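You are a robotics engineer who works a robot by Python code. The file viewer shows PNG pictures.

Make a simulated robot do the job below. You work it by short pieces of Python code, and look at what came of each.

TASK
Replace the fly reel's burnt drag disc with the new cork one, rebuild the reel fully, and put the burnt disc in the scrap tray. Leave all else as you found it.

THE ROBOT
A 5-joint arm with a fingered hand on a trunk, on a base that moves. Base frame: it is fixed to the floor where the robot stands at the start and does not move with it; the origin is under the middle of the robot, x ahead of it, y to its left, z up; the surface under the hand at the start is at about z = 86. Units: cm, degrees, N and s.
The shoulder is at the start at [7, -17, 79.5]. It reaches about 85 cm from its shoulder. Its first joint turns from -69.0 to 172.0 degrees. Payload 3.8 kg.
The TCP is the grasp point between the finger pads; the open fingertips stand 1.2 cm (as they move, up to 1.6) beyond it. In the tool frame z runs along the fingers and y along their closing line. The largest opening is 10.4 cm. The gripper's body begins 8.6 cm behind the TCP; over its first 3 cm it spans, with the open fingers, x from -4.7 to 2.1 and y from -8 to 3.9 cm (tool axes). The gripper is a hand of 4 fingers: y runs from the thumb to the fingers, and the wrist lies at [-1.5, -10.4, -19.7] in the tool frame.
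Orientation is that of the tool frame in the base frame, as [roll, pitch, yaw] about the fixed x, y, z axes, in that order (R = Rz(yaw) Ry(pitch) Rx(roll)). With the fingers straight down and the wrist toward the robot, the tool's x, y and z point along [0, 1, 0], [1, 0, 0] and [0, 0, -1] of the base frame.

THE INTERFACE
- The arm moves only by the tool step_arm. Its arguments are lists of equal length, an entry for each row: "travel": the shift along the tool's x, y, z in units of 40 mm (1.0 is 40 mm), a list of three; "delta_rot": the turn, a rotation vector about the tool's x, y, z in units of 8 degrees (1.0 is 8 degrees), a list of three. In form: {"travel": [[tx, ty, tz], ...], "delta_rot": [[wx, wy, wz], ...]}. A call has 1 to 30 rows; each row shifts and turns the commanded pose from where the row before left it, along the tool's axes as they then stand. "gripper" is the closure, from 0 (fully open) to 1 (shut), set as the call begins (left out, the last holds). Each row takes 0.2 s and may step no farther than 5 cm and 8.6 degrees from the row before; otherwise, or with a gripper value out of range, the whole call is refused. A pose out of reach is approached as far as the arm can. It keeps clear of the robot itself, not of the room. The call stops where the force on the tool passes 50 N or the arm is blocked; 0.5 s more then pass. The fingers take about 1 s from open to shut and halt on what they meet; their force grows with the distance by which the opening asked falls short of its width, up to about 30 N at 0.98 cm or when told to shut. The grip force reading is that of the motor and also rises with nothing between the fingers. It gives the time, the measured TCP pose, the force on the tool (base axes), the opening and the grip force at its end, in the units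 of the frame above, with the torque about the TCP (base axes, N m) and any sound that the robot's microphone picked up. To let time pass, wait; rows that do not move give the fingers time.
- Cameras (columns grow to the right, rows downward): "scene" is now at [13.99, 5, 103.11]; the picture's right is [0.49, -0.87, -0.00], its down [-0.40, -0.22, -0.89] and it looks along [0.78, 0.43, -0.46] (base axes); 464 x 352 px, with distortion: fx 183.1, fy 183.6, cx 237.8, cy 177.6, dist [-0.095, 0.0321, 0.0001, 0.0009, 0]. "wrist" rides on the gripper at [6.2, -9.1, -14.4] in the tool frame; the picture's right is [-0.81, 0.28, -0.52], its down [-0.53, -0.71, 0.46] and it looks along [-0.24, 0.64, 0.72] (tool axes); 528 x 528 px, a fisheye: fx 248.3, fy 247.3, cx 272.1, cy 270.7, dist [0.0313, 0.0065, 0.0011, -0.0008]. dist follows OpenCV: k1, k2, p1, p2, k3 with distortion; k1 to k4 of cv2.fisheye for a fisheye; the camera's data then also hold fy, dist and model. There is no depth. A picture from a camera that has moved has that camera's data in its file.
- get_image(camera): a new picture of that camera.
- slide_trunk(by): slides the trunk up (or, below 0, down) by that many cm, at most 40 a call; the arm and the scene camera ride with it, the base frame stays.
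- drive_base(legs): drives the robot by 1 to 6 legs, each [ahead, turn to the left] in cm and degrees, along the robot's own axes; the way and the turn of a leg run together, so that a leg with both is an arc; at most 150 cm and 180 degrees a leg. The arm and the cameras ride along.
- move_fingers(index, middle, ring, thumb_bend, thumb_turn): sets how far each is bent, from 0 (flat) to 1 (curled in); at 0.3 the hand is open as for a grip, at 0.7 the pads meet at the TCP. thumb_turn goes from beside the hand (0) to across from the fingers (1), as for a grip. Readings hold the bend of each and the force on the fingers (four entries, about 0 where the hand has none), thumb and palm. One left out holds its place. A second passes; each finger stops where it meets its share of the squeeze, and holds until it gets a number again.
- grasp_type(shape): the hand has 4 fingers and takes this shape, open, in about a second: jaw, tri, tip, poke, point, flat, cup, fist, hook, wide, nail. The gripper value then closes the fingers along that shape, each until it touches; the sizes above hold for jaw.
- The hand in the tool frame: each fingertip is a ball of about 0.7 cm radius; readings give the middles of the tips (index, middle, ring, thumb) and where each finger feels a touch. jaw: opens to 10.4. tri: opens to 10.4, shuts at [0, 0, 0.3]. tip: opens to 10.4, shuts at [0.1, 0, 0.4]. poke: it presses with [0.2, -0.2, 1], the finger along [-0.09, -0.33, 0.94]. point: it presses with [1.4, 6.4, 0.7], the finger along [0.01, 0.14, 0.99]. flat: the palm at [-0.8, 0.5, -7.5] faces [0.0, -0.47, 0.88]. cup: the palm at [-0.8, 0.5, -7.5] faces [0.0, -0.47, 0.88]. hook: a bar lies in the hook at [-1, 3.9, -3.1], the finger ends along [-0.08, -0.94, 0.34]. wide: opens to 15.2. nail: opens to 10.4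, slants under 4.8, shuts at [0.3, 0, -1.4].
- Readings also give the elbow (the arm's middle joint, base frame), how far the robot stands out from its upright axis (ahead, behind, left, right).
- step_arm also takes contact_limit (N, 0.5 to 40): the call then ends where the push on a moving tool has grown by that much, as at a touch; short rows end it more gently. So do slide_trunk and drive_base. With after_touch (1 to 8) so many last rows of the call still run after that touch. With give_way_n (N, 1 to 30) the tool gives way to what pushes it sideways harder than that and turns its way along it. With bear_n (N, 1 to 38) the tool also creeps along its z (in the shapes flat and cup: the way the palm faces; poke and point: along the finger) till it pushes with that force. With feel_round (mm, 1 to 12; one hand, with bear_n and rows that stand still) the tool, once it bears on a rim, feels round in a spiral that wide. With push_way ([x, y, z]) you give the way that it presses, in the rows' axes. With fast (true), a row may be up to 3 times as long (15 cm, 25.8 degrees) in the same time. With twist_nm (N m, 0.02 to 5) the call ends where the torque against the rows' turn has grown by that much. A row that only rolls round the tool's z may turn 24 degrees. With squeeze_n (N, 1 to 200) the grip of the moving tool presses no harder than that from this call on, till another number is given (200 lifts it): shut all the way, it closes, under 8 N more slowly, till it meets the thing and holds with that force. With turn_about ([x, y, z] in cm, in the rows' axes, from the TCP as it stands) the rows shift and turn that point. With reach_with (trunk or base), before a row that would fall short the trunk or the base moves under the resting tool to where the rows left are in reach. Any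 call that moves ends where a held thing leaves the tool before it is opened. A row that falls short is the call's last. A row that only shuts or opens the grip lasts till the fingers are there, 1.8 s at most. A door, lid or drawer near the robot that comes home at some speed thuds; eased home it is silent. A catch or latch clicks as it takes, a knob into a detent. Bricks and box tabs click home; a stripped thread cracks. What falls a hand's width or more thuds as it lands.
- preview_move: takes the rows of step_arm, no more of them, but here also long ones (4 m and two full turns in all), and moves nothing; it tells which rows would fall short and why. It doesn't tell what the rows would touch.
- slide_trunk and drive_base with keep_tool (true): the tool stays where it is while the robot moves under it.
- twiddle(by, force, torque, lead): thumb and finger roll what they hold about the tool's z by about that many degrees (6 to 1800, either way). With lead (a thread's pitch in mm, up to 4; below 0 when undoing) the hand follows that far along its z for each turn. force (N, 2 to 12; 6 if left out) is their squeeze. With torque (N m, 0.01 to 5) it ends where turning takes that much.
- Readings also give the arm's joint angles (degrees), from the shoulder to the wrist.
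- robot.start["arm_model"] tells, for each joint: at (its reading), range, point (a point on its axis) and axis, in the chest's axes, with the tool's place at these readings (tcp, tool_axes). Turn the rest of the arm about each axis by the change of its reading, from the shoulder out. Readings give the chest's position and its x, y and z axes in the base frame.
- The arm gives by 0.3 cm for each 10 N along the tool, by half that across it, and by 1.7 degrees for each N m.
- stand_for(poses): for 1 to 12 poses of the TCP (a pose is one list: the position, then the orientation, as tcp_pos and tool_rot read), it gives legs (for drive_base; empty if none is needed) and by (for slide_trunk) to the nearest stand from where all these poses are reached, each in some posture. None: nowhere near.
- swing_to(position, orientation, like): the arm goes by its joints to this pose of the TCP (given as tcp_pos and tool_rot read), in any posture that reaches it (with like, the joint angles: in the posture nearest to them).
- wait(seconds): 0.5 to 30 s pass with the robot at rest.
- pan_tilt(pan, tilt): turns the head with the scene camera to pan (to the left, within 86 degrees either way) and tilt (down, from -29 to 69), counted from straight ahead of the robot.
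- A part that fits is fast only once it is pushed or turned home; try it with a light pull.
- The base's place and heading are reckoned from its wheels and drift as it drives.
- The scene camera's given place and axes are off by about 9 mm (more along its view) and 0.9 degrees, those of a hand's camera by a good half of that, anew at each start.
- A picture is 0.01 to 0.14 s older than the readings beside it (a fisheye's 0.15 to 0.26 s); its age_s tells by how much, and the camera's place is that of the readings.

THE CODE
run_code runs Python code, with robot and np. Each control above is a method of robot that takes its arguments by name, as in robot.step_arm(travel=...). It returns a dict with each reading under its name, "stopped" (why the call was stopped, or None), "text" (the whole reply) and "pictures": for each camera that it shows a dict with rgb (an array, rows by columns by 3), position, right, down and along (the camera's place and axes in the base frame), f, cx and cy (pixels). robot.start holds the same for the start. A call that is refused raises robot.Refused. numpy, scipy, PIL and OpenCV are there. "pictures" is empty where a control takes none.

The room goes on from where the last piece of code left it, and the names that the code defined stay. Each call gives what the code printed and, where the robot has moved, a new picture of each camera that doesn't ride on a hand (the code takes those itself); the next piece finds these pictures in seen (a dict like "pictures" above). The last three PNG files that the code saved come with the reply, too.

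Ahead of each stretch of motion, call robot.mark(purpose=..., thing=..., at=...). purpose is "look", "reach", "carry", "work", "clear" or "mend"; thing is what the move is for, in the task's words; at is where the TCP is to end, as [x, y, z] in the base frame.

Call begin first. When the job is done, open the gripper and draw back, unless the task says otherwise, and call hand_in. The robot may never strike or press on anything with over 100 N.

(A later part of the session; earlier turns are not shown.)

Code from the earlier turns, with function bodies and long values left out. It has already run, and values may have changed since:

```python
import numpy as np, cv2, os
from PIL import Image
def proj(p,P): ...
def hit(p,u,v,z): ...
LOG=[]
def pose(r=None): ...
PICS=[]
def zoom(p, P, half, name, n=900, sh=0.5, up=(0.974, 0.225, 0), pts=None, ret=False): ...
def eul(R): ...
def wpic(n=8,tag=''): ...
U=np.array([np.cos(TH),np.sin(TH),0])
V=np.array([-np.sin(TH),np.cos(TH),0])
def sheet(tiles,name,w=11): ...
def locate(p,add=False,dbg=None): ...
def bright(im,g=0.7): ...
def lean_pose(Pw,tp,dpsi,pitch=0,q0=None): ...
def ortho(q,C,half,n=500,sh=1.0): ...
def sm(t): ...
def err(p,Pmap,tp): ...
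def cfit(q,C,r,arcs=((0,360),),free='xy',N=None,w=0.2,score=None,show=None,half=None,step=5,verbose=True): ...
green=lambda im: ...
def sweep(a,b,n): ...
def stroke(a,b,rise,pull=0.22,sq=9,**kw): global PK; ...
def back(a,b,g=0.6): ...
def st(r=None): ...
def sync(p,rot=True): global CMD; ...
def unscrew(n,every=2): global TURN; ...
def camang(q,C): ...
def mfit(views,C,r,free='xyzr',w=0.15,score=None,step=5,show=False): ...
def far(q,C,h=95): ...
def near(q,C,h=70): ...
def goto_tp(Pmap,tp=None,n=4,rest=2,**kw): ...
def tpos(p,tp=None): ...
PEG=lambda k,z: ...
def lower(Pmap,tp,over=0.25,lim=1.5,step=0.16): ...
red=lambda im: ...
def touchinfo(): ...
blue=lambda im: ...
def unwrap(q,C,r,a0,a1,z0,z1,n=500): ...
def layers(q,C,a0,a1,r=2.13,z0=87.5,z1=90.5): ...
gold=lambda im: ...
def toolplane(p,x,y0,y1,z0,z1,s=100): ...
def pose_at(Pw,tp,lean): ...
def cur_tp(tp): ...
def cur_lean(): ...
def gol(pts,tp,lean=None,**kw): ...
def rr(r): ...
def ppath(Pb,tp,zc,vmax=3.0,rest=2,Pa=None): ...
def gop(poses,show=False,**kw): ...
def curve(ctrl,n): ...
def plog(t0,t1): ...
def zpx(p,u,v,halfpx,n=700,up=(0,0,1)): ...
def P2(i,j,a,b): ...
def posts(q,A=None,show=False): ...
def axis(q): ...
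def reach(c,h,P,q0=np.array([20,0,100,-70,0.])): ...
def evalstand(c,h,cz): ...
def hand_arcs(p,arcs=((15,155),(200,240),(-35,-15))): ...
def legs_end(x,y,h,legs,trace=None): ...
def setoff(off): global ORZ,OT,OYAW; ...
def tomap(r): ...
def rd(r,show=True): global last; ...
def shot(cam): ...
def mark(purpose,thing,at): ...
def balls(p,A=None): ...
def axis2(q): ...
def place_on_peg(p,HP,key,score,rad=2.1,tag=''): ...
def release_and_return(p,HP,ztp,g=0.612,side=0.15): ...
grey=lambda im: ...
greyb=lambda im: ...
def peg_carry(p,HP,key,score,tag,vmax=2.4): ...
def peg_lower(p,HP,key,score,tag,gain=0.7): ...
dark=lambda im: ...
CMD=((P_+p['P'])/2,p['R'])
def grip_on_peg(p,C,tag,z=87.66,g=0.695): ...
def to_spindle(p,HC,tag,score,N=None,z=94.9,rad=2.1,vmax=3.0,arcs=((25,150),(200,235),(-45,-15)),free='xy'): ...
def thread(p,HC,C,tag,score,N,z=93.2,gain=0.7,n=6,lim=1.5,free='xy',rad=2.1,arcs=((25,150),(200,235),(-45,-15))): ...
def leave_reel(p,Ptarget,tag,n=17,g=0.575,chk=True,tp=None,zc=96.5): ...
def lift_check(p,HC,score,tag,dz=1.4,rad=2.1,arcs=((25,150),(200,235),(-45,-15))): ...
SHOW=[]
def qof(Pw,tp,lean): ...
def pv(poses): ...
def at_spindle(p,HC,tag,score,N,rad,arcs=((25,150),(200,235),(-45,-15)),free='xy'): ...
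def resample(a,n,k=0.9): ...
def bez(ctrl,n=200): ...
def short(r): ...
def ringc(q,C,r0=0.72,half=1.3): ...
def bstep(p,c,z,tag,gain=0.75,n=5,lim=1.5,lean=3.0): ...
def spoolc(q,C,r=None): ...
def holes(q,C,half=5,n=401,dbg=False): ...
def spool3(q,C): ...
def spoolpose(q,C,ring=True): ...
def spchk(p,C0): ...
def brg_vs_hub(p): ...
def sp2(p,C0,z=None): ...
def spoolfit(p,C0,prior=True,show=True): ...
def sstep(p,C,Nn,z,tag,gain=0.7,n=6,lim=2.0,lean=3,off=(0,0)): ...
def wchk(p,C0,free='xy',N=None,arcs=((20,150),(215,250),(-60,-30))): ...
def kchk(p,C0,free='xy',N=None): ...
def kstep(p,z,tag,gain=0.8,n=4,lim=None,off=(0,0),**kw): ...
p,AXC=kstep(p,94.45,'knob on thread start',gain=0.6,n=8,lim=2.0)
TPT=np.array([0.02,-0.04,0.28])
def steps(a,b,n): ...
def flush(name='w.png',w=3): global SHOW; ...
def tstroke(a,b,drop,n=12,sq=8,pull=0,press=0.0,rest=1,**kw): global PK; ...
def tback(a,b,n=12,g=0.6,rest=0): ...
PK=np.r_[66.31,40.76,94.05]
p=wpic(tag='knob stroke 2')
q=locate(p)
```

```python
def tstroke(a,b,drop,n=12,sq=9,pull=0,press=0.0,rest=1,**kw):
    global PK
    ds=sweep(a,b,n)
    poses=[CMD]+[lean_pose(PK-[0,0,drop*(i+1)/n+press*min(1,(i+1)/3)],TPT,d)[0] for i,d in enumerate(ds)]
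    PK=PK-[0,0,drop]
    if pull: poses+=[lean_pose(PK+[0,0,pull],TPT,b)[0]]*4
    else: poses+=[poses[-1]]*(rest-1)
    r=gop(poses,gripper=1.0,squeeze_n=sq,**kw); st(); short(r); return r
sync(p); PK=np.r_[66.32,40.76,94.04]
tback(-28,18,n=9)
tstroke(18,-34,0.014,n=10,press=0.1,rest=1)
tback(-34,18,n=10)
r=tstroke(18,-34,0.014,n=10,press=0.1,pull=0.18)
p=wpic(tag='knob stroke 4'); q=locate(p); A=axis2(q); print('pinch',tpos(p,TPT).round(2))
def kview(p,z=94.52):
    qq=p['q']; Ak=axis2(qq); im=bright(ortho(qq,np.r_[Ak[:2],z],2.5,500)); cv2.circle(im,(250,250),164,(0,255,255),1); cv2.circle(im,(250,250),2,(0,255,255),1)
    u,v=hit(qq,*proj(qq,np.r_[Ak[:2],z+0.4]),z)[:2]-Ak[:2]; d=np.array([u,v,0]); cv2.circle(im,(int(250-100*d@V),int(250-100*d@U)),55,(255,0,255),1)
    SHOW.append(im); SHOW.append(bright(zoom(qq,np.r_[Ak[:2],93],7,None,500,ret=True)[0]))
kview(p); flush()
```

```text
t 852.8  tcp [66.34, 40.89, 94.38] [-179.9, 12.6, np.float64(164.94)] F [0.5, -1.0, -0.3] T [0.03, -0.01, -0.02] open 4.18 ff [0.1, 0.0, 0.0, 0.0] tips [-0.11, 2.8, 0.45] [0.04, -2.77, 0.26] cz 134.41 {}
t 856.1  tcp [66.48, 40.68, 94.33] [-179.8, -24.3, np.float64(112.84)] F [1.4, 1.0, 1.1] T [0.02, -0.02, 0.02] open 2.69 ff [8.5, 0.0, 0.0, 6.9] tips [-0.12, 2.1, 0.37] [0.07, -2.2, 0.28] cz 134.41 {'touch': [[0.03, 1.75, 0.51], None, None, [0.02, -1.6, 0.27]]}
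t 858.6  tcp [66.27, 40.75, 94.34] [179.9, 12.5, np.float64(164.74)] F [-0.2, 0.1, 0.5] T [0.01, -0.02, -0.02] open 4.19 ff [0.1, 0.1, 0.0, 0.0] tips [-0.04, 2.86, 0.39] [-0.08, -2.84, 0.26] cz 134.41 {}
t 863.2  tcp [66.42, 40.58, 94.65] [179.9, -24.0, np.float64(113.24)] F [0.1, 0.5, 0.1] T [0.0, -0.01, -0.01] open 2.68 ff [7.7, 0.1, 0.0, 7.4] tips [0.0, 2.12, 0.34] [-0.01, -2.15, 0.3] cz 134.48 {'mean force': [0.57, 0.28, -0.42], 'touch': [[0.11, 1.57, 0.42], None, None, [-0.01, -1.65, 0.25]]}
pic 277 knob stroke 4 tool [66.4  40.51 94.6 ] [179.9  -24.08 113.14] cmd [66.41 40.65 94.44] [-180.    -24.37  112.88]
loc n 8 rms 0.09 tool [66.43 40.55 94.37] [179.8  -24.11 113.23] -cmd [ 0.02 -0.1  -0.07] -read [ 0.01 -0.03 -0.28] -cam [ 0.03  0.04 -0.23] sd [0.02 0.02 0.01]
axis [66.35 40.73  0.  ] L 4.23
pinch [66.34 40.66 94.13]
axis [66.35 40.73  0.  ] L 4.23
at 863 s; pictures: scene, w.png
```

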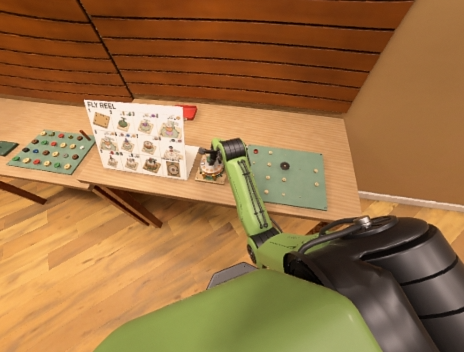

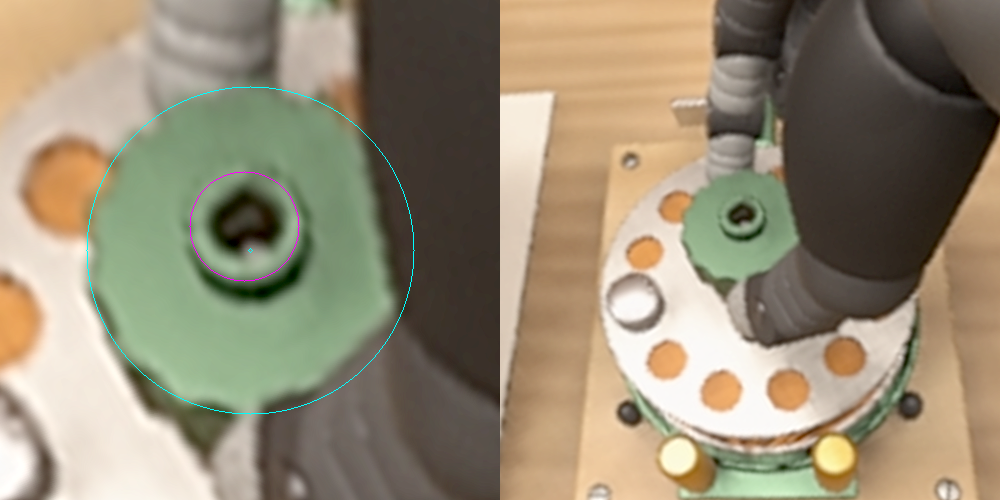

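```python
sync(p); Pa=cur_tp(TPT); Pa[:2]+= [0,0.04]
r=gop([lean_pose(Pa+[0,0,z],TPT,-34)[0] for z in (0.1,0.2,0.2,0.2,0.2,0.2)]); st(); short(r)
p=wpic(tag='knob pull test'); q=locate(p); print('pinch',tpos(p,TPT).round(2)); kview(p); flush()
```

```text
t 864.5  tcp [66.34, 40.61, 94.8] [179.9, -24.7, np.float64(112.64)] F [0.3, -0.2, -4.9] T [0.01, -0.04, 0.01] open 2.67 ff [7.6, 0.0, 0.0, 7.5] tips [0.0, 2.12, 0.34] [-0.01, -2.15, 0.3] cz 134.48 {'mean force': [0.43, -0.34, -3.94], 'touch': [[0.15, 1.6, 0.38], None, None, [-0.05, -1.7, 0.27]]}
pic 278 knob pull test tool [66.32 40.62 94.79] [179.95 -24.55 112.77] cmd [66.43 40.59 94.57] [-180.    -24.38  112.79]
loc n 8 rms 0.11 tool [66.37 40.52 94.78] [179.78 -24.6  112.78] -cmd [-0.06 -0.07  0.21] -read [ 0.03 -0.09 -0.02] -cam [ 0.05 -0.1  -0.  ] sd [0.02 0.03 0.01]
pinch [66.29 40.63 94.54]
axis [66.39 40.77  0.  ] L 4.29
at 865 s; pictures: scene, w.png
```

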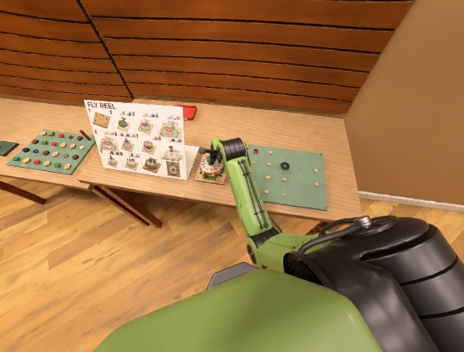

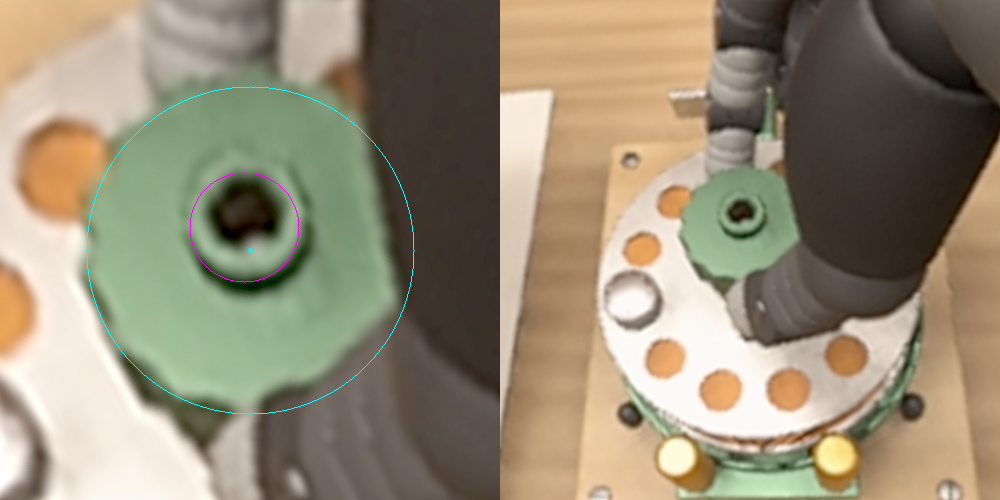

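```python
sync(p); Pa=cur_tp(TPT); PK=np.r_[66.33,40.74,94.0]
r=gop([lean_pose(Pa+(PK-Pa)*f,TPT,-34)[0] for f in (0.35,0.7,1,1)]); st()
A0=-34; TURN=172
def rpinch(): 
    P,R=pose(); return P+R@TPT
for i in range(6):
    r=tback(A0,18,n=12 if A0<-36 else 10)
    if short(r): break
    r=tstroke(18,-44,0.017,n=12,press=0.0); A0=-44; TURN+=62
    print('   pinch',rpinch().round(2),PK.round(2))
    if short(r) or abs(r['torque'][2])>0.1: break
else:
    r=tback(-44,18,n=12,rest=1)
p=wpic(tag='knob strokes a'); q=locate(p); print('pinch',tpos(p,TPT).round(2),PK); kview(p,94.40); flush()
```

```text
t 865.5  tcp [66.5, 40.84, 94.35] [-179.6, -24.4, np.float64(112.44)] F [-0.2, 0.1, -1.8] T [-0.04, -0.02, 0.03] open 2.67 ff [8.4, 0.1, 0.1, 7.3] tips [0.0, 2.12, 0.34] [0.23, -2.13, 0.32] cz 134.48 {'touch': [[0.14, 1.54, 0.43], None, None, [-0.03, -1.63, 0.3]]}
t 869.5  tcp [66.25, 40.95, 94.19] [-180.0, 12.3, np.float64(164.54)] F [-0.5, 0.1, 0.2] T [-0.02, -0.02, -0.02] open 4.26 ff [0.0, 0.1, 0.0, 0.0] tips [0.08, 2.73, 0.42] [-0.04, -2.94, 0.32] cz 134.41 {}
t 873.4  tcp [66.34, 40.59, 94.28] [-179.5, -34.8, np.float64(102.34)] F [-0.9, 0.5, -0.1] T [0.02, 0.01, 0.05] open 2.93 ff [7.5, 0.0, 0.1, 7.9] tips [0.05, 2.24, 0.48] [-0.05, -2.14, 0.28] cz 134.41 {'touch': [[-0.05, 1.75, 0.32], None, None, [0.01, -1.49, 0.34]]}
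   pinch [66.26 40.75 94.06] [66.33 40.74 93.98]
t 877.3  tcp [66.36, 40.89, 94.31] [180.0, 12.5, np.float64(164.64)] F [0.2, -0.2, 0.7] T [-0.01, 0.03, 0.02] open 4.08 ff [0.1, 0.0, 0.0, 0.0] tips [0.03, 2.81, 0.44] [0.01, -2.91, 0.31] cz 134.41 {}
t 881.0  tcp [66.4, 40.73, 94.22] [-179.5, -34.7, np.float64(102.24)] F [-0.3, 0.0, 0.5] T [-0.03, -0.03, 0.0] open 2.89 ff [8.0, 0.0, 0.0, 7.8] tips [-0.05, 2.06, 0.4] [0.07, -2.23, 0.27] cz 134.41 {'touch': [[0.02, 1.53, 0.36], None, None, [-0.06, -1.62, 0.23]]}
   pinch [66.32 40.89 94.  ] [66.33 40.74 93.97]
t 884.8  tcp [66.32, 40.8, 94.24] [-179.7, 12.3, np.float64(164.74)] F [0.0, 0.4, -0.1] T [-0.02, 0.01, 0.01] open 4.09 ff [0.0, 0.0, 0.1, 0.0] tips [0.05, 2.8, 0.35] [0.03, -2.74, 0.26] cz 134.41 {}
t 888.5  tcp [66.47, 40.61, 94.25] [-179.5, -34.8, np.float64(102.24)] F [-0.3, 1.3, 0.1] T [0.01, 0.01, 0.05] open 2.85 ff [7.5, 0.0, 0.0, 6.8] tips [0.1, 2.06, 0.41] [0.01, -2.21, 0.34] cz 134.41 {'touch': [[0.07, 1.64, 0.46], None, None, [-0.05, -1.75, 0.3]]}
   pinch [66.39 40.77 94.03] [66.33 40.74 93.95]
t 892.4  tcp [66.4, 40.86, 94.37] [-179.8, 12.5, np.float64(164.84)] F [-0.1, 0.1, 0.3] T [0.0, 0.03, -0.01] open 4.12 ff [0.0, 0.1, 0.0, 0.0] tips [0.0, 2.66, 0.38] [0.01, -2.8, 0.29] cz 134.41 {}
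t 896.0  tcp [66.51, 40.78, 94.25] [-179.7, -34.7, np.float64(102.44)] F [-1.2, -0.1, 0.1] T [0.0, 0.0, 0.01] open 3.13 ff [6.6, 0.0, 0.0, 7.3] tips [0.11, 1.98, 0.42] [0.01, -2.25, 0.18] cz 134.41 {'touch': [[0.09, 1.59, 0.39], None, None, [-0.01, -1.68, 0.23]]}
   pinch [66.43 40.94 94.03] [66.33 40.74 93.93]
t 899.8  tcp [66.41, 40.94, 94.43] [180.0, 12.6, np.float64(164.64)] F [0.0, 0.1, 0.0] T [0.02, 0.0, 0.01] open 4.18 ff [0.1, 0.0, 0.0, 0.0] tips [-0.02, 2.71, 0.39] [-0.07, -2.95, 0.25] cz 134.41 {}
t 903.5  tcp [66.44, 40.59, 94.34] [-179.7, -34.6, np.float64(102.24)] F [0.2, 1.1, -0.4] T [-0.03, -0.04, 0.03] open 2.86 ff [7.4, 0.0, 0.0, 7.1] tips [0.08, 2.07, 0.44] [-0.04, -2.29, 0.26] cz 134.41 {'touch': [[0.07, 1.56, 0.44], None, None, [0.05, -1.66, 0.32]]}
   pinch [66.36 40.75 94.12] [66.33 40.74 93.92]
t 907.4  tcp [66.42, 40.89, 94.34] [-179.5, 12.3, np.float64(164.74)] F [-0.1, 0.1, -0.3] T [-0.05, 0.01, 0.02] open 3.99 ff [0.1, 0.0, 0.0, 0.0] tips [-0.02, 2.78, 0.47] [0.01, -2.97, 0.34] cz 134.41 {}
t 911.1  tcp [66.58, 40.63, 94.4] [-179.8, -34.7, np.float64(102.44)] F [0.0, -0.6, -0.1] T [0.01, -0.01, 0.04] open 2.82 ff [3.9, 0.0, 0.1, 3.6] tips [0.01, 2.09, 0.41] [0.0, -2.33, 0.14] cz 134.41 {'touch': [[0.02, 1.65, 0.38], None, None, [0.03, -1.74, 0.27]]}
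   pinch [66.5  40.79 94.18] [66.33 40.74 93.9 ]
t 914.9  tcp [66.44, 40.89, 94.4] [-179.6, 12.1, np.float64(164.54)] F [0.1, -0.5, -0.5] T [0.02, -0.01, -0.01] open 4.29 ff [0.1, 0.1, 0.0, 0.1] tips [0.07, 2.78, 0.37] [-0.03, -2.74, 0.32] cz 134.41 {}
pic 279 knob strokes a tool [66.45 40.92 94.39] [-179.57   12.2   164.6 ] cmd [66.3  40.79 94.18] [-180.     12.54  164.79]
loc n 7 rms 0.16 tool [66.51 40.78 94.4 ] [179.93  11.06 162.54] -cmd [ 0.21 -0.    0.22] -read [ 0.07 -0.11 -0.  ] -cam [ 0.06 -0.13  0.01] sd [0.03 0.03 0.01]
pinch [66.53 40.74 94.12] [66.33 40.74 93.9 ]
axis [66.32 40.81  0.  ] L 4.16
at 915 s; pictures: scene, w.png
```

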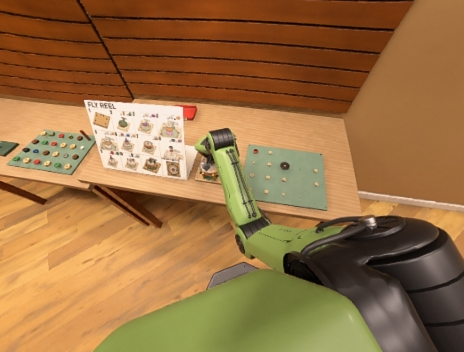

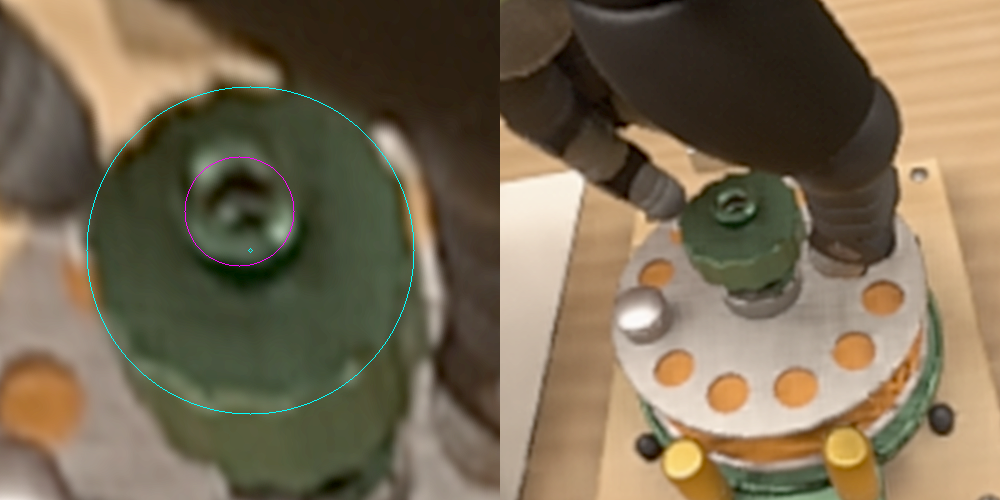

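```python
BIAS=np.array([0.04,-0.03,-0.07])
def trim(g=0.35):
    global CMD
    P,R=pose(); e=P+BIAS-CMD[0]; CMD=(CMD[0]+g*e,CMD[1]); return e
def tstroke(a,b,drop,n=12,sq=9,pull=0,press=0.0,rest=1,**kw):
    global PK
    ds=sweep(a,b,n)
    poses=[CMD]+[lean_pose(PK-[0,0,drop*(i+1)/n+press*min(1,(i+1)/3)],TPT,d)[0] for i,d in enumerate(ds)]
    PK=PK-[0,0,drop]
    poses+=[poses[-1]]*(rest-1)
    r=gop(poses,gripper=1.0,squeeze_n=sq,**kw); return r
def tback(a,b,n=12,g=0.6,rest=0):
    ds=sweep(a,b,n)
    poses=[CMD]+[lean_pose(PK,TPT,d)[0] for d in ds]
    return gop(poses+[poses[-1]]*rest,gripper=g)
def runs(k):
    global TURN
    for i in range(k):
        r=tstroke(18,-44,0.017); TURN+=62; e=trim(0.25)
        print(r['time'],TURN,'Tz',r['torque'],'F',r['contact_force'],'op',r['opening'],[r['finger forces'][j] for j in (0,4)],'pinch',(rpinch()+BIAS-PK).round(2),r.get('sound',''))
        if short(r) or r['torque'][2]>0.11: return False
        r=tback(-44,18,rest=1 if i==k-1 else 0); e=trim(0.4)
        if short(r): return False
    return True
CMD=(CMD[0]+np.array([0.18,0.03,0.18]),CMD[1]); PK=np.r_[66.33,40.78,93.9]
r=gop([lean_pose(PK,TPT,18)[0]])
ok=runs(8)
p=wpic(tag='knob strokes b'); q=locate(p); print('pinch',tpos(p,TPT).round(2),PK); kview(p,94.27); flush()
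```

```text
919.2 606 Tz [-0.01, -0.05, 0.02] F [-0.1, 1.4, 0.1] op 2.81 [7.5, 7.3] pinch [-0.03  0.15  0.14] 
927.0 668 Tz [0.01, -0.06, 0.01] F [-2.0, 1.7, -0.7] op 2.82 [7.7, 8.6] pinch [ 0.09 -0.09  0.13] 
934.5 730 Tz [-0.03, -0.04, 0.01] F [0.3, 2.8, 0.2] op 2.85 [7.8, 7.0] pinch [0.04 0.07 0.08] 
942.1 792 Tz [-0.01, 0.02, 0.06] F [-0.2, 0.9, 0.1] op 2.92 [7.3, 7.4] pinch [ 0.16 -0.01  0.07] 
949.9 854 Tz [0.0, -0.04, 0.01] F [-0.4, 0.8, -0.5] op 2.96 [3.5, 3.1] pinch [ 0.07 -0.04 -0.08] 
957.4 916 Tz [0.0, -0.05, 0.03] F [1.4, 1.0, -0.1] op 2.73 [8.1, 7.5] pinch [0.12 0.11 0.09] 
965.4 978 Tz [0.02, 0.0, 0.04] F [1.2, 0.9, -0.4] op 2.83 [8.1, 6.7] pinch [0.05 0.11 0.07] 
972.9 1040 Tz [-0.04, -0.01, 0.02] F [1.4, 1.2, 0.2] op 2.93 [8.1, 6.4] pinch [0.15 0.03 0.18] 
pic 280 knob strokes b tool [66.26 40.82 94.18] [-179.61   12.22  164.73] cmd [66.27 40.78 94.06] [180.    12.55 164.81]
loc n 8 rms 0.11 tool [66.3  40.79 94.12] [-179.78   11.97  164.07] -cmd [0.04 0.02 0.07] -read [ 0.12  0.06 -0.03] -cam [ 0.05 -0.03 -0.05] sd [0.03 0.02 0.01]
pinch [66.33 40.74 93.84] [66.33 40.78 93.76]
axis [66.28 40.73  0.  ] L 4.17
at 977 s; pictures: scene, w.png
```

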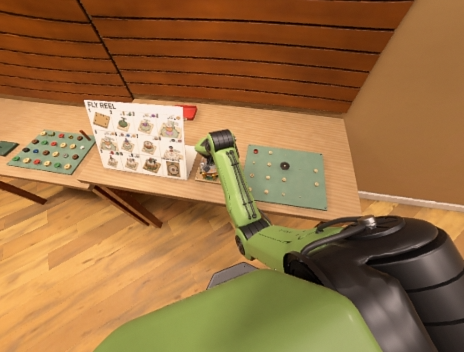

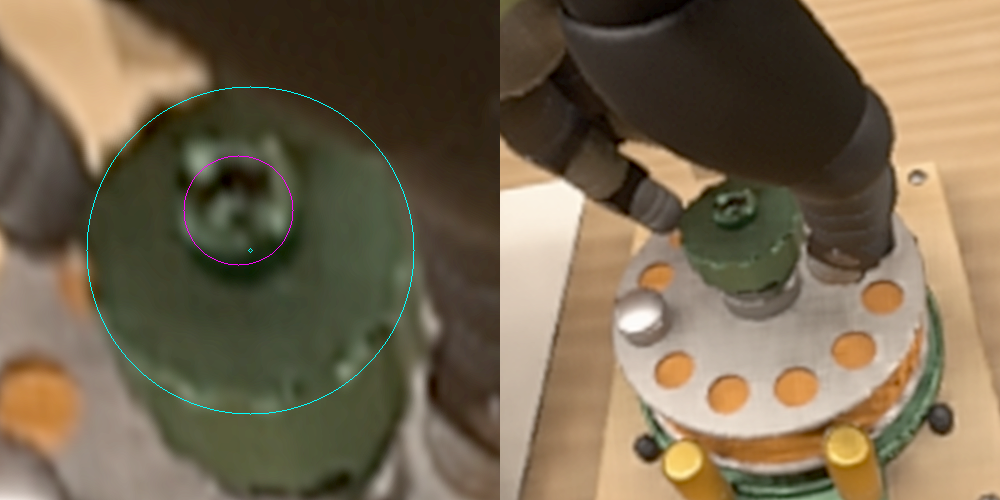

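```python
ok=runs(8); print(ok)
p=wpic(tag='knob strokes c'); q=locate(p); print('pinch',tpos(p,TPT).round(2),PK); kview(p,94.14); flush()
```

```text
980.7 1102 Tz [-0.01, -0.02, 0.05] F [-0.8, -0.1, 0.2] op 2.98 [7.6, 8.4] pinch [0.01 0.06 0.06] 
988.2 1164 Tz [-0.02, -0.01, 0.03] F [0.3, -0.6, -0.2] op 2.97 [3.4, 3.1] pinch [ 0.17 -0.14  0.12] 
995.7 1226 Tz [-0.03, 0.01, 0.04] F [0.0, 0.2, 0.3] op 2.96 [3.1, 3.0] pinch [ 0.04  0.02 -0.05] 
1003.4 1288 Tz [0.0, -0.03, 0.02] F [0.6, 0.7, 1.0] op 2.85 [7.7, 7.0] pinch [0.   0.04 0.02] 
1011.0 1350 Tz [0.0, -0.03, 0.04] F [-1.0, 2.1, 0.0] op 2.64 [4.2, 4.0] pinch [ 0.03 -0.06  0.13] 
1018.4 1412 Tz [0.05, -0.03, 0.01] F [1.5, 0.3, -0.1] op 2.73 [8.9, 7.1] pinch [ 0.04  0.02 -0.02] 
1025.9 1474 Tz [0.02, -0.04, 0.03] F [1.1, 0.8, -0.2] op 2.86 [4.1, 3.0] pinch [0.11 0.04 0.19] 
1033.2 1536 Tz [0.02, 0.0, 0.06] F [-1.1, -0.5, 0.1] op 3.04 [3.1, 4.0] pinch [-0.02 -0.01  0.06] 
True
pic 281 knob strokes c tool [66.45 40.98 94.15] [-179.84   12.33  164.4 ] cmd [66.29 40.83 93.93] [180.    12.55 164.79]
loc n 7 rms 0.13 tool [66.45 40.89 94.01] [179.91  11.62 163.31] -cmd [0.16 0.06 0.08] -read [ 0.22  0.03 -0.03] -cam [-0.   -0.09 -0.14] sd [0.03 0.02 0.01]
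pinch [66.48 40.84 93.74] [66.33 40.78 93.63]
axis [66.32 40.76  0.  ] L 4.18
at 1037 s; pictures: scene, w.png
```

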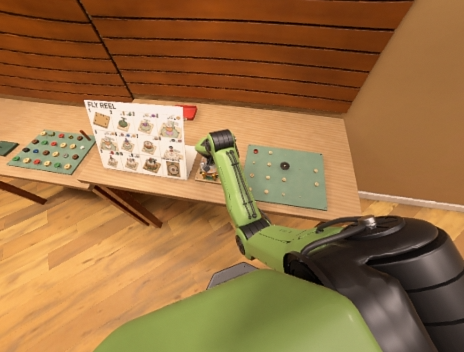

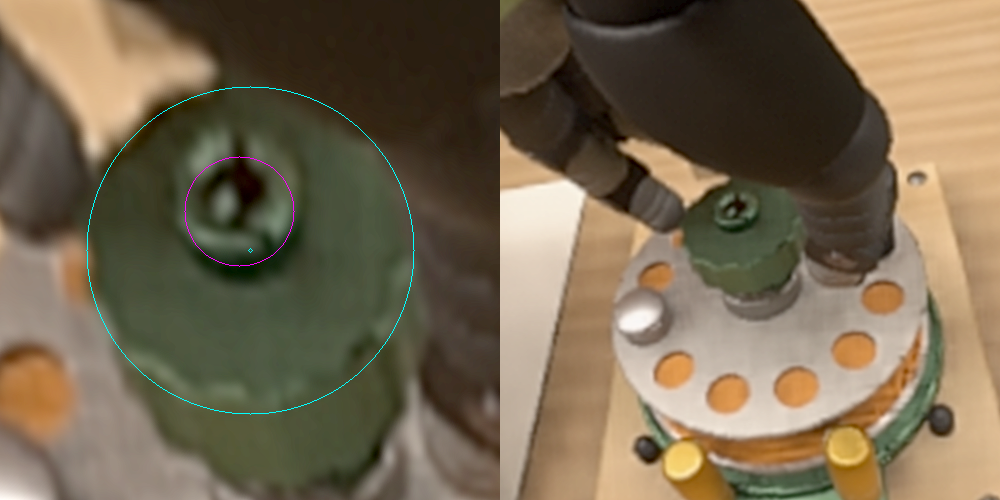

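```python
def runs(k,lim=0.11):
    global TURN
    for i in range(k):
        r=tstroke(18,-44,0.005); TURN+=62; e=trim(0.25)
        print(r['time'],TURN,'Tz',r['torque'],'F',r['contact_force'],'op',r['opening'],[r['finger forces'][j] for j in (0,4)],'pinch',(rpinch()+BIAS-PK).round(2),[l for l in r['text'].split('\n') if 'sound' in l or 'heard' in l])
        if short(r) or r['torque'][2]>lim: return False
        r=tback(-44,18,rest=1 if i==k-1 else 0); e=trim(0.4)
        if short(r): return False
    return True
CMD=(CMD[0]+np.array([0.08,0.03,0.05]),CMD[1])
ok=runs(6); print(ok)
p=wpic(tag='knob strokes d'); q=locate(p); print('pinch',tpos(p,TPT).round(2),PK); kview(p,94.12); flush()
```

```text
1040.7 1598 Tz [-0.01, -0.06, -0.02] F [-0.1, 0.6, 1.5] op 2.83 [8.1, 8.0] pinch [ 0.02  0.   -0.02] []
1048.2 1660 Tz [0.01, -0.01, 0.05] F [0.7, 0.4, 0.5] op 3.0 [8.9, 8.3] pinch [-0.11 -0.03  0.06] []
1055.6 1722 Tz [-0.01, 0.03, 0.01] F [-0.1, 0.4, 0.3] op 2.83 [7.2, 7.5] pinch [ 0.17 -0.08  0.2 ] []
1063.1 1784 Tz [-0.03, -0.01, 0.04] F [0.8, 0.8, 0.4] op 3.15 [5.8, 4.8] pinch [0.08 0.09 0.01] []
1070.1 1846 Tz [0.06, -0.03, 0.01] F [1.7, 1.8, 0.5] op 2.97 [8.5, 6.8] pinch [-0.03 -0.12 -0.01] []
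1077.5 1908 Tz [-0.03, -0.03, 0.04] F [1.1, 0.6, 0.1] op 2.81 [8.6, 7.8] pinch [ 0.01 -0.02  0.01] []
True
pic 282 knob strokes d tool [66.3  40.85 93.94] [-180.     12.47  164.55] cmd [66.35 40.83 93.87] [180.    12.56 164.78]
loc n 7 rms 0.14 tool [66.37 40.85 93.9 ] [-179.94   11.75  163.59] -cmd [0.02 0.02 0.03] -read [-0.02 -0.02 -0.03] -cam [ 0.06  0.01 -0.04] sd [0.03 0.02 0.01]
pinch [66.39 40.81 93.62] [66.33 40.78 93.6 ]
axis [66.27 40.72  0.  ] L 4.14
at 1081 s; pictures: scene, w.png
```

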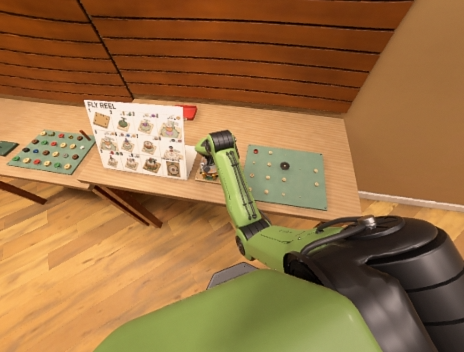

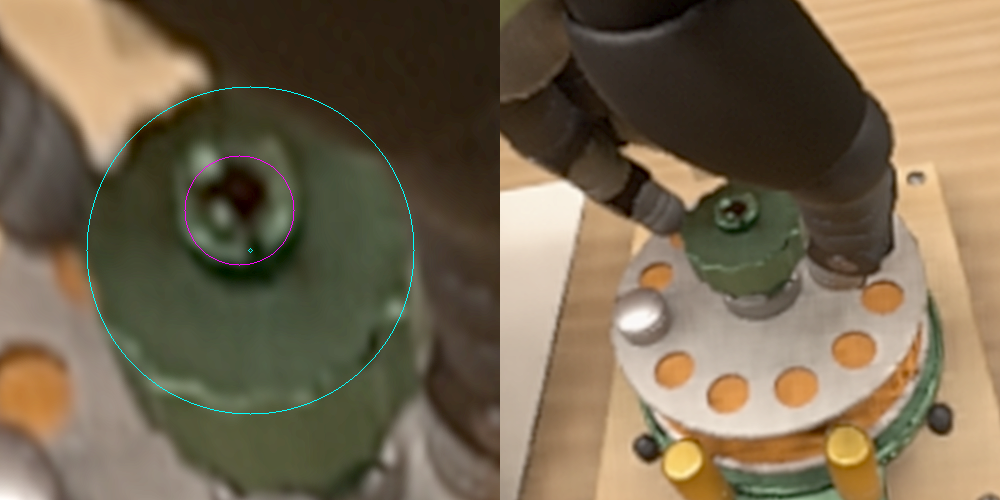

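```python
ims=[]
for k in (275,279,280,281,282,48,26):
    qq=PICS[k]['q']; A=axis2(qq)
    try: Cs=spoolc(qq,np.r_[A[:2],91.16],3.603)
    except Exception as e: Cs=A; print('nofit')
    o=np.array(qq['position'])-Cs; a=np.degrees(np.arctan2(o@V,o@U))
    im=unwrap(qq,Cs,1.62,a-45,a+5,91.0,95.0,600); im=cv2.resize(im,(210,600)); im=np.clip(im*1.5,0,255).astype(np.uint8)
    for zz in np.arange(91,95.01,0.5): cv2.putText(im,'%.1f'%zz,(0,int((95-zz)*150)+4),0,0.4,(0,255,255),1); cv2.line(im,(35,int((95-zz)*150)),(50,int((95-zz)*150)),(0,255,255),1)
    ims.append(im)
Image.fromarray(np.hstack(ims)).save('a.png')
```

```text
axis [66.27 40.74  0.  ] L 4.15
spool [66.33 40.82] 91.16 r 3.603 n 6 rms 0.006 [-152.5 -122.5  -92.5   87.1  147.   177.4]
axis [66.32 40.81  0.  ] L 4.16
spool [66.39 40.86] 91.16 r 3.603 n 6 rms 0.006 [-153.2 -123.1  -93.2   86.6  146.6  176.8]
axis [66.28 40.73  0.  ] L 4.17
spool [66.33 40.81] 91.16 r 3.603 n 6 rms 0.003 [-152.8 -122.9  -92.8   86.8  147.   177.1]
axis [66.32 40.76  0.  ] L 4.18
spool [66.38 40.82] 91.16 r 3.603 n 6 rms 0.005 [-152.8 -123.   -92.8   87.1  146.9  176.9]
axis [66.27 40.72  0.  ] L 4.14
spool [66.33 40.8 ] 91.16 r 3.603 n 6 rms 0.007 [-152.8 -122.9  -92.8   86.7  147.1  177.2]
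axis [66.43 40.95  0.  ] L 4.17
spool [66.51 40.88] 91.16 r 3.603 n 5 rms 0.019 [ 24.2  54.2 114.4 144.7 175. ]
axis [66.35 40.9   0.  ] L 4.17
spool [66.41 40.86] 91.16 r 3.603 n 5 rms 0.011 [-160.    49.5   79.9  139.9  170.1]
at 1081 s; pictures: a.png
```

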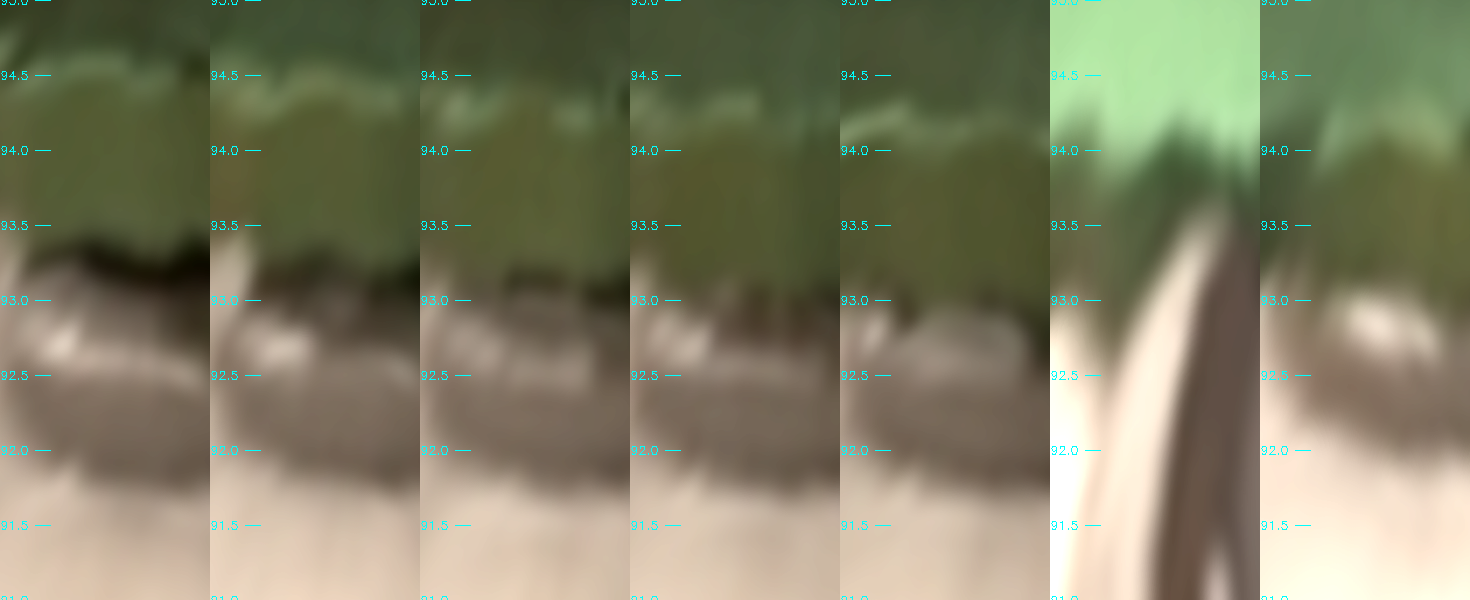

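```python
ok=runs(5); print(ok)
p=wpic(tag='knob strokes e'); q=locate(p); print('pinch',tpos(p,TPT).round(2),PK); kview(p,94.10); flush()
```

```text
1085.0 1970 Tz [0.01, 0.0, 0.18] F [1.6, 0.6, 0.2] op 2.73 [9.5, 8.3] pinch [-0.02  0.07  0.11] []
False
pic 283 knob strokes e tool [66.36 40.75 93.91] [-179.94  -34.66  102.84] cmd [66.4  40.64 93.84] [180.   -34.65 102.78]
loc n 6 rms 0.15 tool [66.31 40.69 93.79] [-179.99  -34.05  103.38] -cmd [-0.09  0.05 -0.05] -read [-0.04 -0.03 -0.2 ] -cam [-0.05 -0.06 -0.12] sd [0.03 0.04 0.01]
pinch [66.23 40.85 93.57] [66.33 40.78 93.59]
axis [66.33 40.74  0.  ] L 4.16
at 1085 s; pictures: scene, w.png
```

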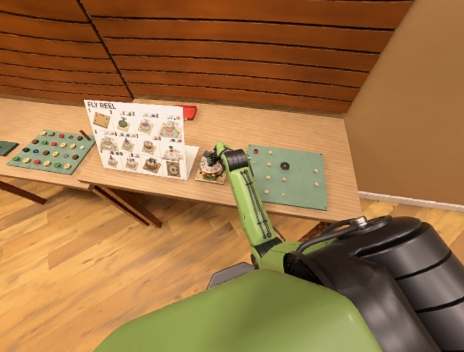

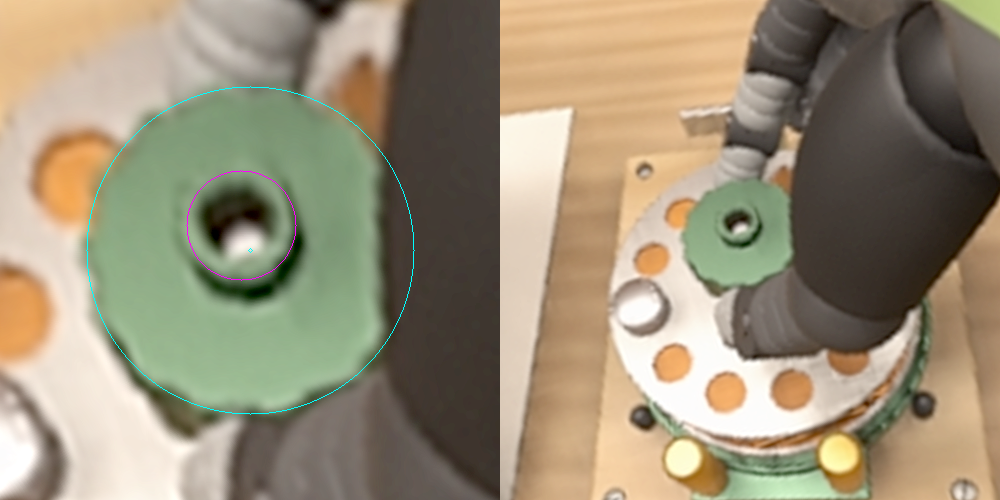

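```python
for l in LOG:
    if 50<l['time']<172 and abs(l['torque'][2])>0.04: print(l['time'],l['tool_rot'],l['torque'],l['opening'],l['shape'],l['finger forces'][0],l['finger forces'][4],l['stopped'])
```

```text
55.6 [179.9, 18.3, 134.7] [0.0, 0.02, -0.06] 1.43 nail 9.4 9.1 None
80.1 [179.9, -6.5, 98.9] [-0.21, -0.1, -0.09] 1.68 fingers 8.3 5.6 None
80.8 [180.0, -6.6, 99.1] [-0.18, -0.08, -0.07] 1.67 fingers 7.3 5.1 None
85.7 [-180.0, -0.1, 109.1] [0.02, -0.01, 0.05] 1.56 nail 3.4 3.6 None
100.0 [-180.0, -0.1, 109.1] [-0.01, 0.05, 0.06] 2.87 fingers 10.8 10.7 None
103.0 [-180.0, -0.1, 109.1] [-0.03, 0.06, 0.06] 2.87 fingers 11.9 10.3 None
104.1 [-179.8, -0.1, 109.1] [-0.13, 0.01, 0.07] 2.87 fingers 12.6 10.8 None
108.5 [180.0, -0.3, 109.5] [-0.1, 0.01, 0.05] 2.85 fingers 10.5 11.5 None
109.6 [-179.9, -0.4, 109.6] [0.03, 0.01, 0.05] 2.79 fingers 11.9 10.3 None
110.6 [-180.0, -0.4, 109.5] [0.02, -0.01, 0.1] 2.79 fingers 11.8 10.6 None
111.8 [180.0, -0.2, 109.4] [-0.02, 0.04, 0.11] 2.8 fingers 13.0 11.8 None
112.7 [180.0, -0.1, 109.4] [-0.04, 0.04, 0.1] 2.81 fingers 13.5 11.4 None
113.6 [180.0, -0.1, 109.4] [-0.09, 0.03, 0.07] 2.81 fingers 13.7 11.5 None
115.3 [-179.9, 11.6, 126.2] [0.02, 0.03, -0.18] 2.72 fingers 16.0 8.4 None
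116.2 [-179.8, 11.6, 126.2] [0.03, 0.06, -0.13] 2.72 fingers 15.2 8.8 None
120.6 [179.9, -5.6, 102.7] [-0.06, -0.01, 0.05] 1.31 fingers 3.9 0.9 None
131.1 [-180.0, -14.6, 88.5] [0.05, 0.05, -0.14] 2.58 nail 27.5 28.4 None
132.3 [180.0, -14.5, 88.7] [0.05, 0.01, 0.07] 2.61 fingers 28.8 29.2 None
133.2 [180.0, -14.5, 88.7] [0.01, 0.0, 0.06] 2.61 fingers 28.8 29.3 None
137.3 [179.5, -14.0, 88.9] [-0.47, -0.07, -0.07] 2.66 fingers 0.0 0.0 None
139.2 [179.7, -14.1, 88.7] [-0.35, -0.14, -0.08] 2.7 fingers 0.0 0.1 None
139.9 [179.8, -14.1, 88.8] [-0.31, -0.1, -0.05] 2.7 fingers 0.0 0.1 None
140.6 [179.9, -14.2, 88.7] [-0.28, -0.07, -0.06] 2.7 fingers 0.0 0.0 None
141.3 [180.0, -14.3, 88.5] [-0.23, -0.04, -0.1] 2.71 fingers 0.1 0.0 None
148.4 [-179.9, 1.4, 110.6] [0.08, 0.0, -0.06] 2.54 nail 29.3 27.7 None
151.9 [179.8, 28.5, 144.5] [0.09, 0.05, -0.06] 2.58 nail 18.3 15.1 None
at 1085 s; pictures: none, as the robot has not moved
```

```python
PK=np.r_[66.34,40.78,93.6]
r=tback(-44,8,n=10,rest=1); e=trim(0.5); st()
poses=[CMD]+[lean_pose(PK,TPT,8)[0]]*2
r=gop(poses,gripper=1.0,squeeze_n=20); st()
poses=[lean_pose(PK,TPT,d)[0] for d in np.linspace(6,-24,16)]
r=gop(poses+[poses[-1]]*2,twist_nm=0.25); st(); print(r['text'])
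```

```text
t 1088.4  tcp [66.36, 40.74, 93.96] [179.9, 5.2, np.float64(154.34)] F [0.4, 0.6, 0.5] T [0.0, 0.01, 0.01] open 4.09 ff [0.0, 0.1, 0.0, 0.0] tips [-0.08, 2.86, 0.44] [-0.09, -2.77, 0.29] cz 134.41 {}
t 1089.9  tcp [66.46, 40.8, 94.06] [179.9, 5.0, np.float64(154.04)] F [2.9, -1.8, 0.4] T [0.01, -0.04, -0.12] open 2.88 ff [16.8, 0.1, 0.1, 17.2] tips [0.42, 1.98, 0.37] [0.12, -2.13, 0.24] cz 134.48 {'touch': [[0.42, 1.64, 0.38], None, None, [0.11, -1.72, 0.26]]}
t 1092.7 STOP stopped in row 10: the torque grew by the amount asked; the commanded pose is now the measured one tcp [66.36, 40.85, 93.92] [-179.7, -6.0, np.float64(138.24)] F [4.2, -2.9, 0.6] T [-0.05, -0.02, 0.25] open 2.51 ff [19.8, 0.0, 0.0, 19.5] tips [0.0, 1.99, 0.41] [-0.03, -2.18, 0.31] cz 134.49 {'touch': [[-0.1, 1.59, 0.31], None, None, [-0.02, -1.71, 0.3]]}
time: 1092.7
tcp_pos: [66.52, 40.27, 93.92]
tool_rot: [-179.7, -6.0, 138.2]
contact_force: [4.2, -2.9, 0.6]
torque: [-0.05, -0.02, 0.25]
opening: 2.51
gripper_force: 20.0
shape: tip
bend: [0.6, 1.0, 1.0, 0.58, 1.0]
finger forces: [19.8, 0.0, 0.0, 0.0, 19.5, 0.1]
fingertips: [[0.0, 1.99, 0.41], [-0.83, -0.33, -5.97], [-2.5, -0.4, -6.57], [-0.03, -2.18, 0.31]]
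touch: [[-0.1, 1.59, 0.31], -, -, [-0.02, -1.71, 0.3]]
joint angles: [20.6, -7.7, 0.0, 94.8, 0.0, -79.1, -2.3]
elbow: [42.63, 12.05, 104.24]
joints allow a turn about the tool's z of: [0.0, 0.0]
trunk travel left (down, up): [-79.7, 14.3]
robot x, y, heading: [18.51, 6.31, 43.5]
stands out: [63.1, 27.2, 30.9, 30.9]
chest position: [18.45, 5.84, 134.49]
chest axes: [[0.7253, 0.6884, -0.0002], [-0.6884, 0.7253, 0.0009], [0.0008, -0.0005, 1.0]]
head pan, tilt: [-20.1, 58.1]
stopped in row 10: the torque grew by the amount asked; the commanded pose is now the measured one
at 1093 s; pictures: scene
```

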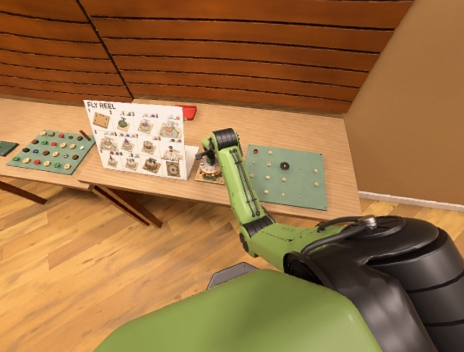

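```python
p=wpic(tag='knob snug'); q=locate(p); A=axis2(q); print('pinch',tpos(p,TPT).round(2)); kview(p,94.08)
sync(p); Pa=cur_tp(TPT); d0=eul(CMD[1])[2]-146.8; print(d0)
poses=[lean_pose(Pa+np.array([0.04,-0.03,0])*min(1,(i+1)/3),TPT,d)[0] for i,d in enumerate(np.linspace(d0-1,d0-7,7))]
r=gop(poses+[poses[-1]]*3,twist_nm=0.09); st(); short(r)
p=wpic(tag='knob tight'); q=locate(p); A=axis2(q); print('pinch',tpos(p,TPT).round(2)); kview(p,94.08); flush(w=4)
```

```text
pic 284 knob snug tool [66.41 41.03 93.92] [-179.71   -5.91  138.22] cmd [66.43 40.72 93.86] [180.   -16.24 122.76]
loc n 8 rms 0.08 tool [66.32 40.91 93.89] [-179.82   -5.93  138.12] -cmd [-0.1   0.19  0.03] -read [-0.04  0.06 -0.03] -cam [-0.09 -0.12 -0.03] sd [0.02 0.03 0.01]
axis [66.3  40.84  0.  ] L 4.21
pinch [66.26 40.91 93.62]
axis [66.3  40.84  0.  ] L 4.21
-8.608410094743675
t 1094.2 STOP stopped in row 4: the torque grew by the amount asked; the commanded pose is now the measured one tcp [66.2, 41.04, 93.96] [180.0, -7.6, np.float64(135.74)] F [2.5, -4.5, 0.3] T [-0.02, 0.03, 0.32] open 2.51 ff [19.4, 0.0, 0.1, 21.5] tips [0.0, 1.99, 0.41] [-0.13, -2.23, 0.32] cz 134.45 {'touch': [[-0.07, 1.57, 0.39], None, None, [-0.01, -1.68, 0.21]]}
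!! stopped in row 4: the torque grew by the amount asked; the commanded pose is now the measured one []
pic 285 knob tight tool [66.27 41.11 94.07] [179.95  -7.65 135.67] cmd [66.38 40.86 93.89] [-180.    -10.26  131.32]
loc n 9 rms 0.11 tool [66.25 41.04 93.96] [179.87  -7.74 135.7 ] -cmd [-0.13  0.18  0.08] -read [ 0.05 -0.    0.  ] -cam [-0.02 -0.07 -0.11] sd [0.02 0.02 0.01]
axis [66.28 40.91  0.  ] L 4.21
pinch [66.18 41.05 93.69]
axis [66.28 40.91  0.  ] L 4.21
at 1094 s; pictures: scene, w.png
```

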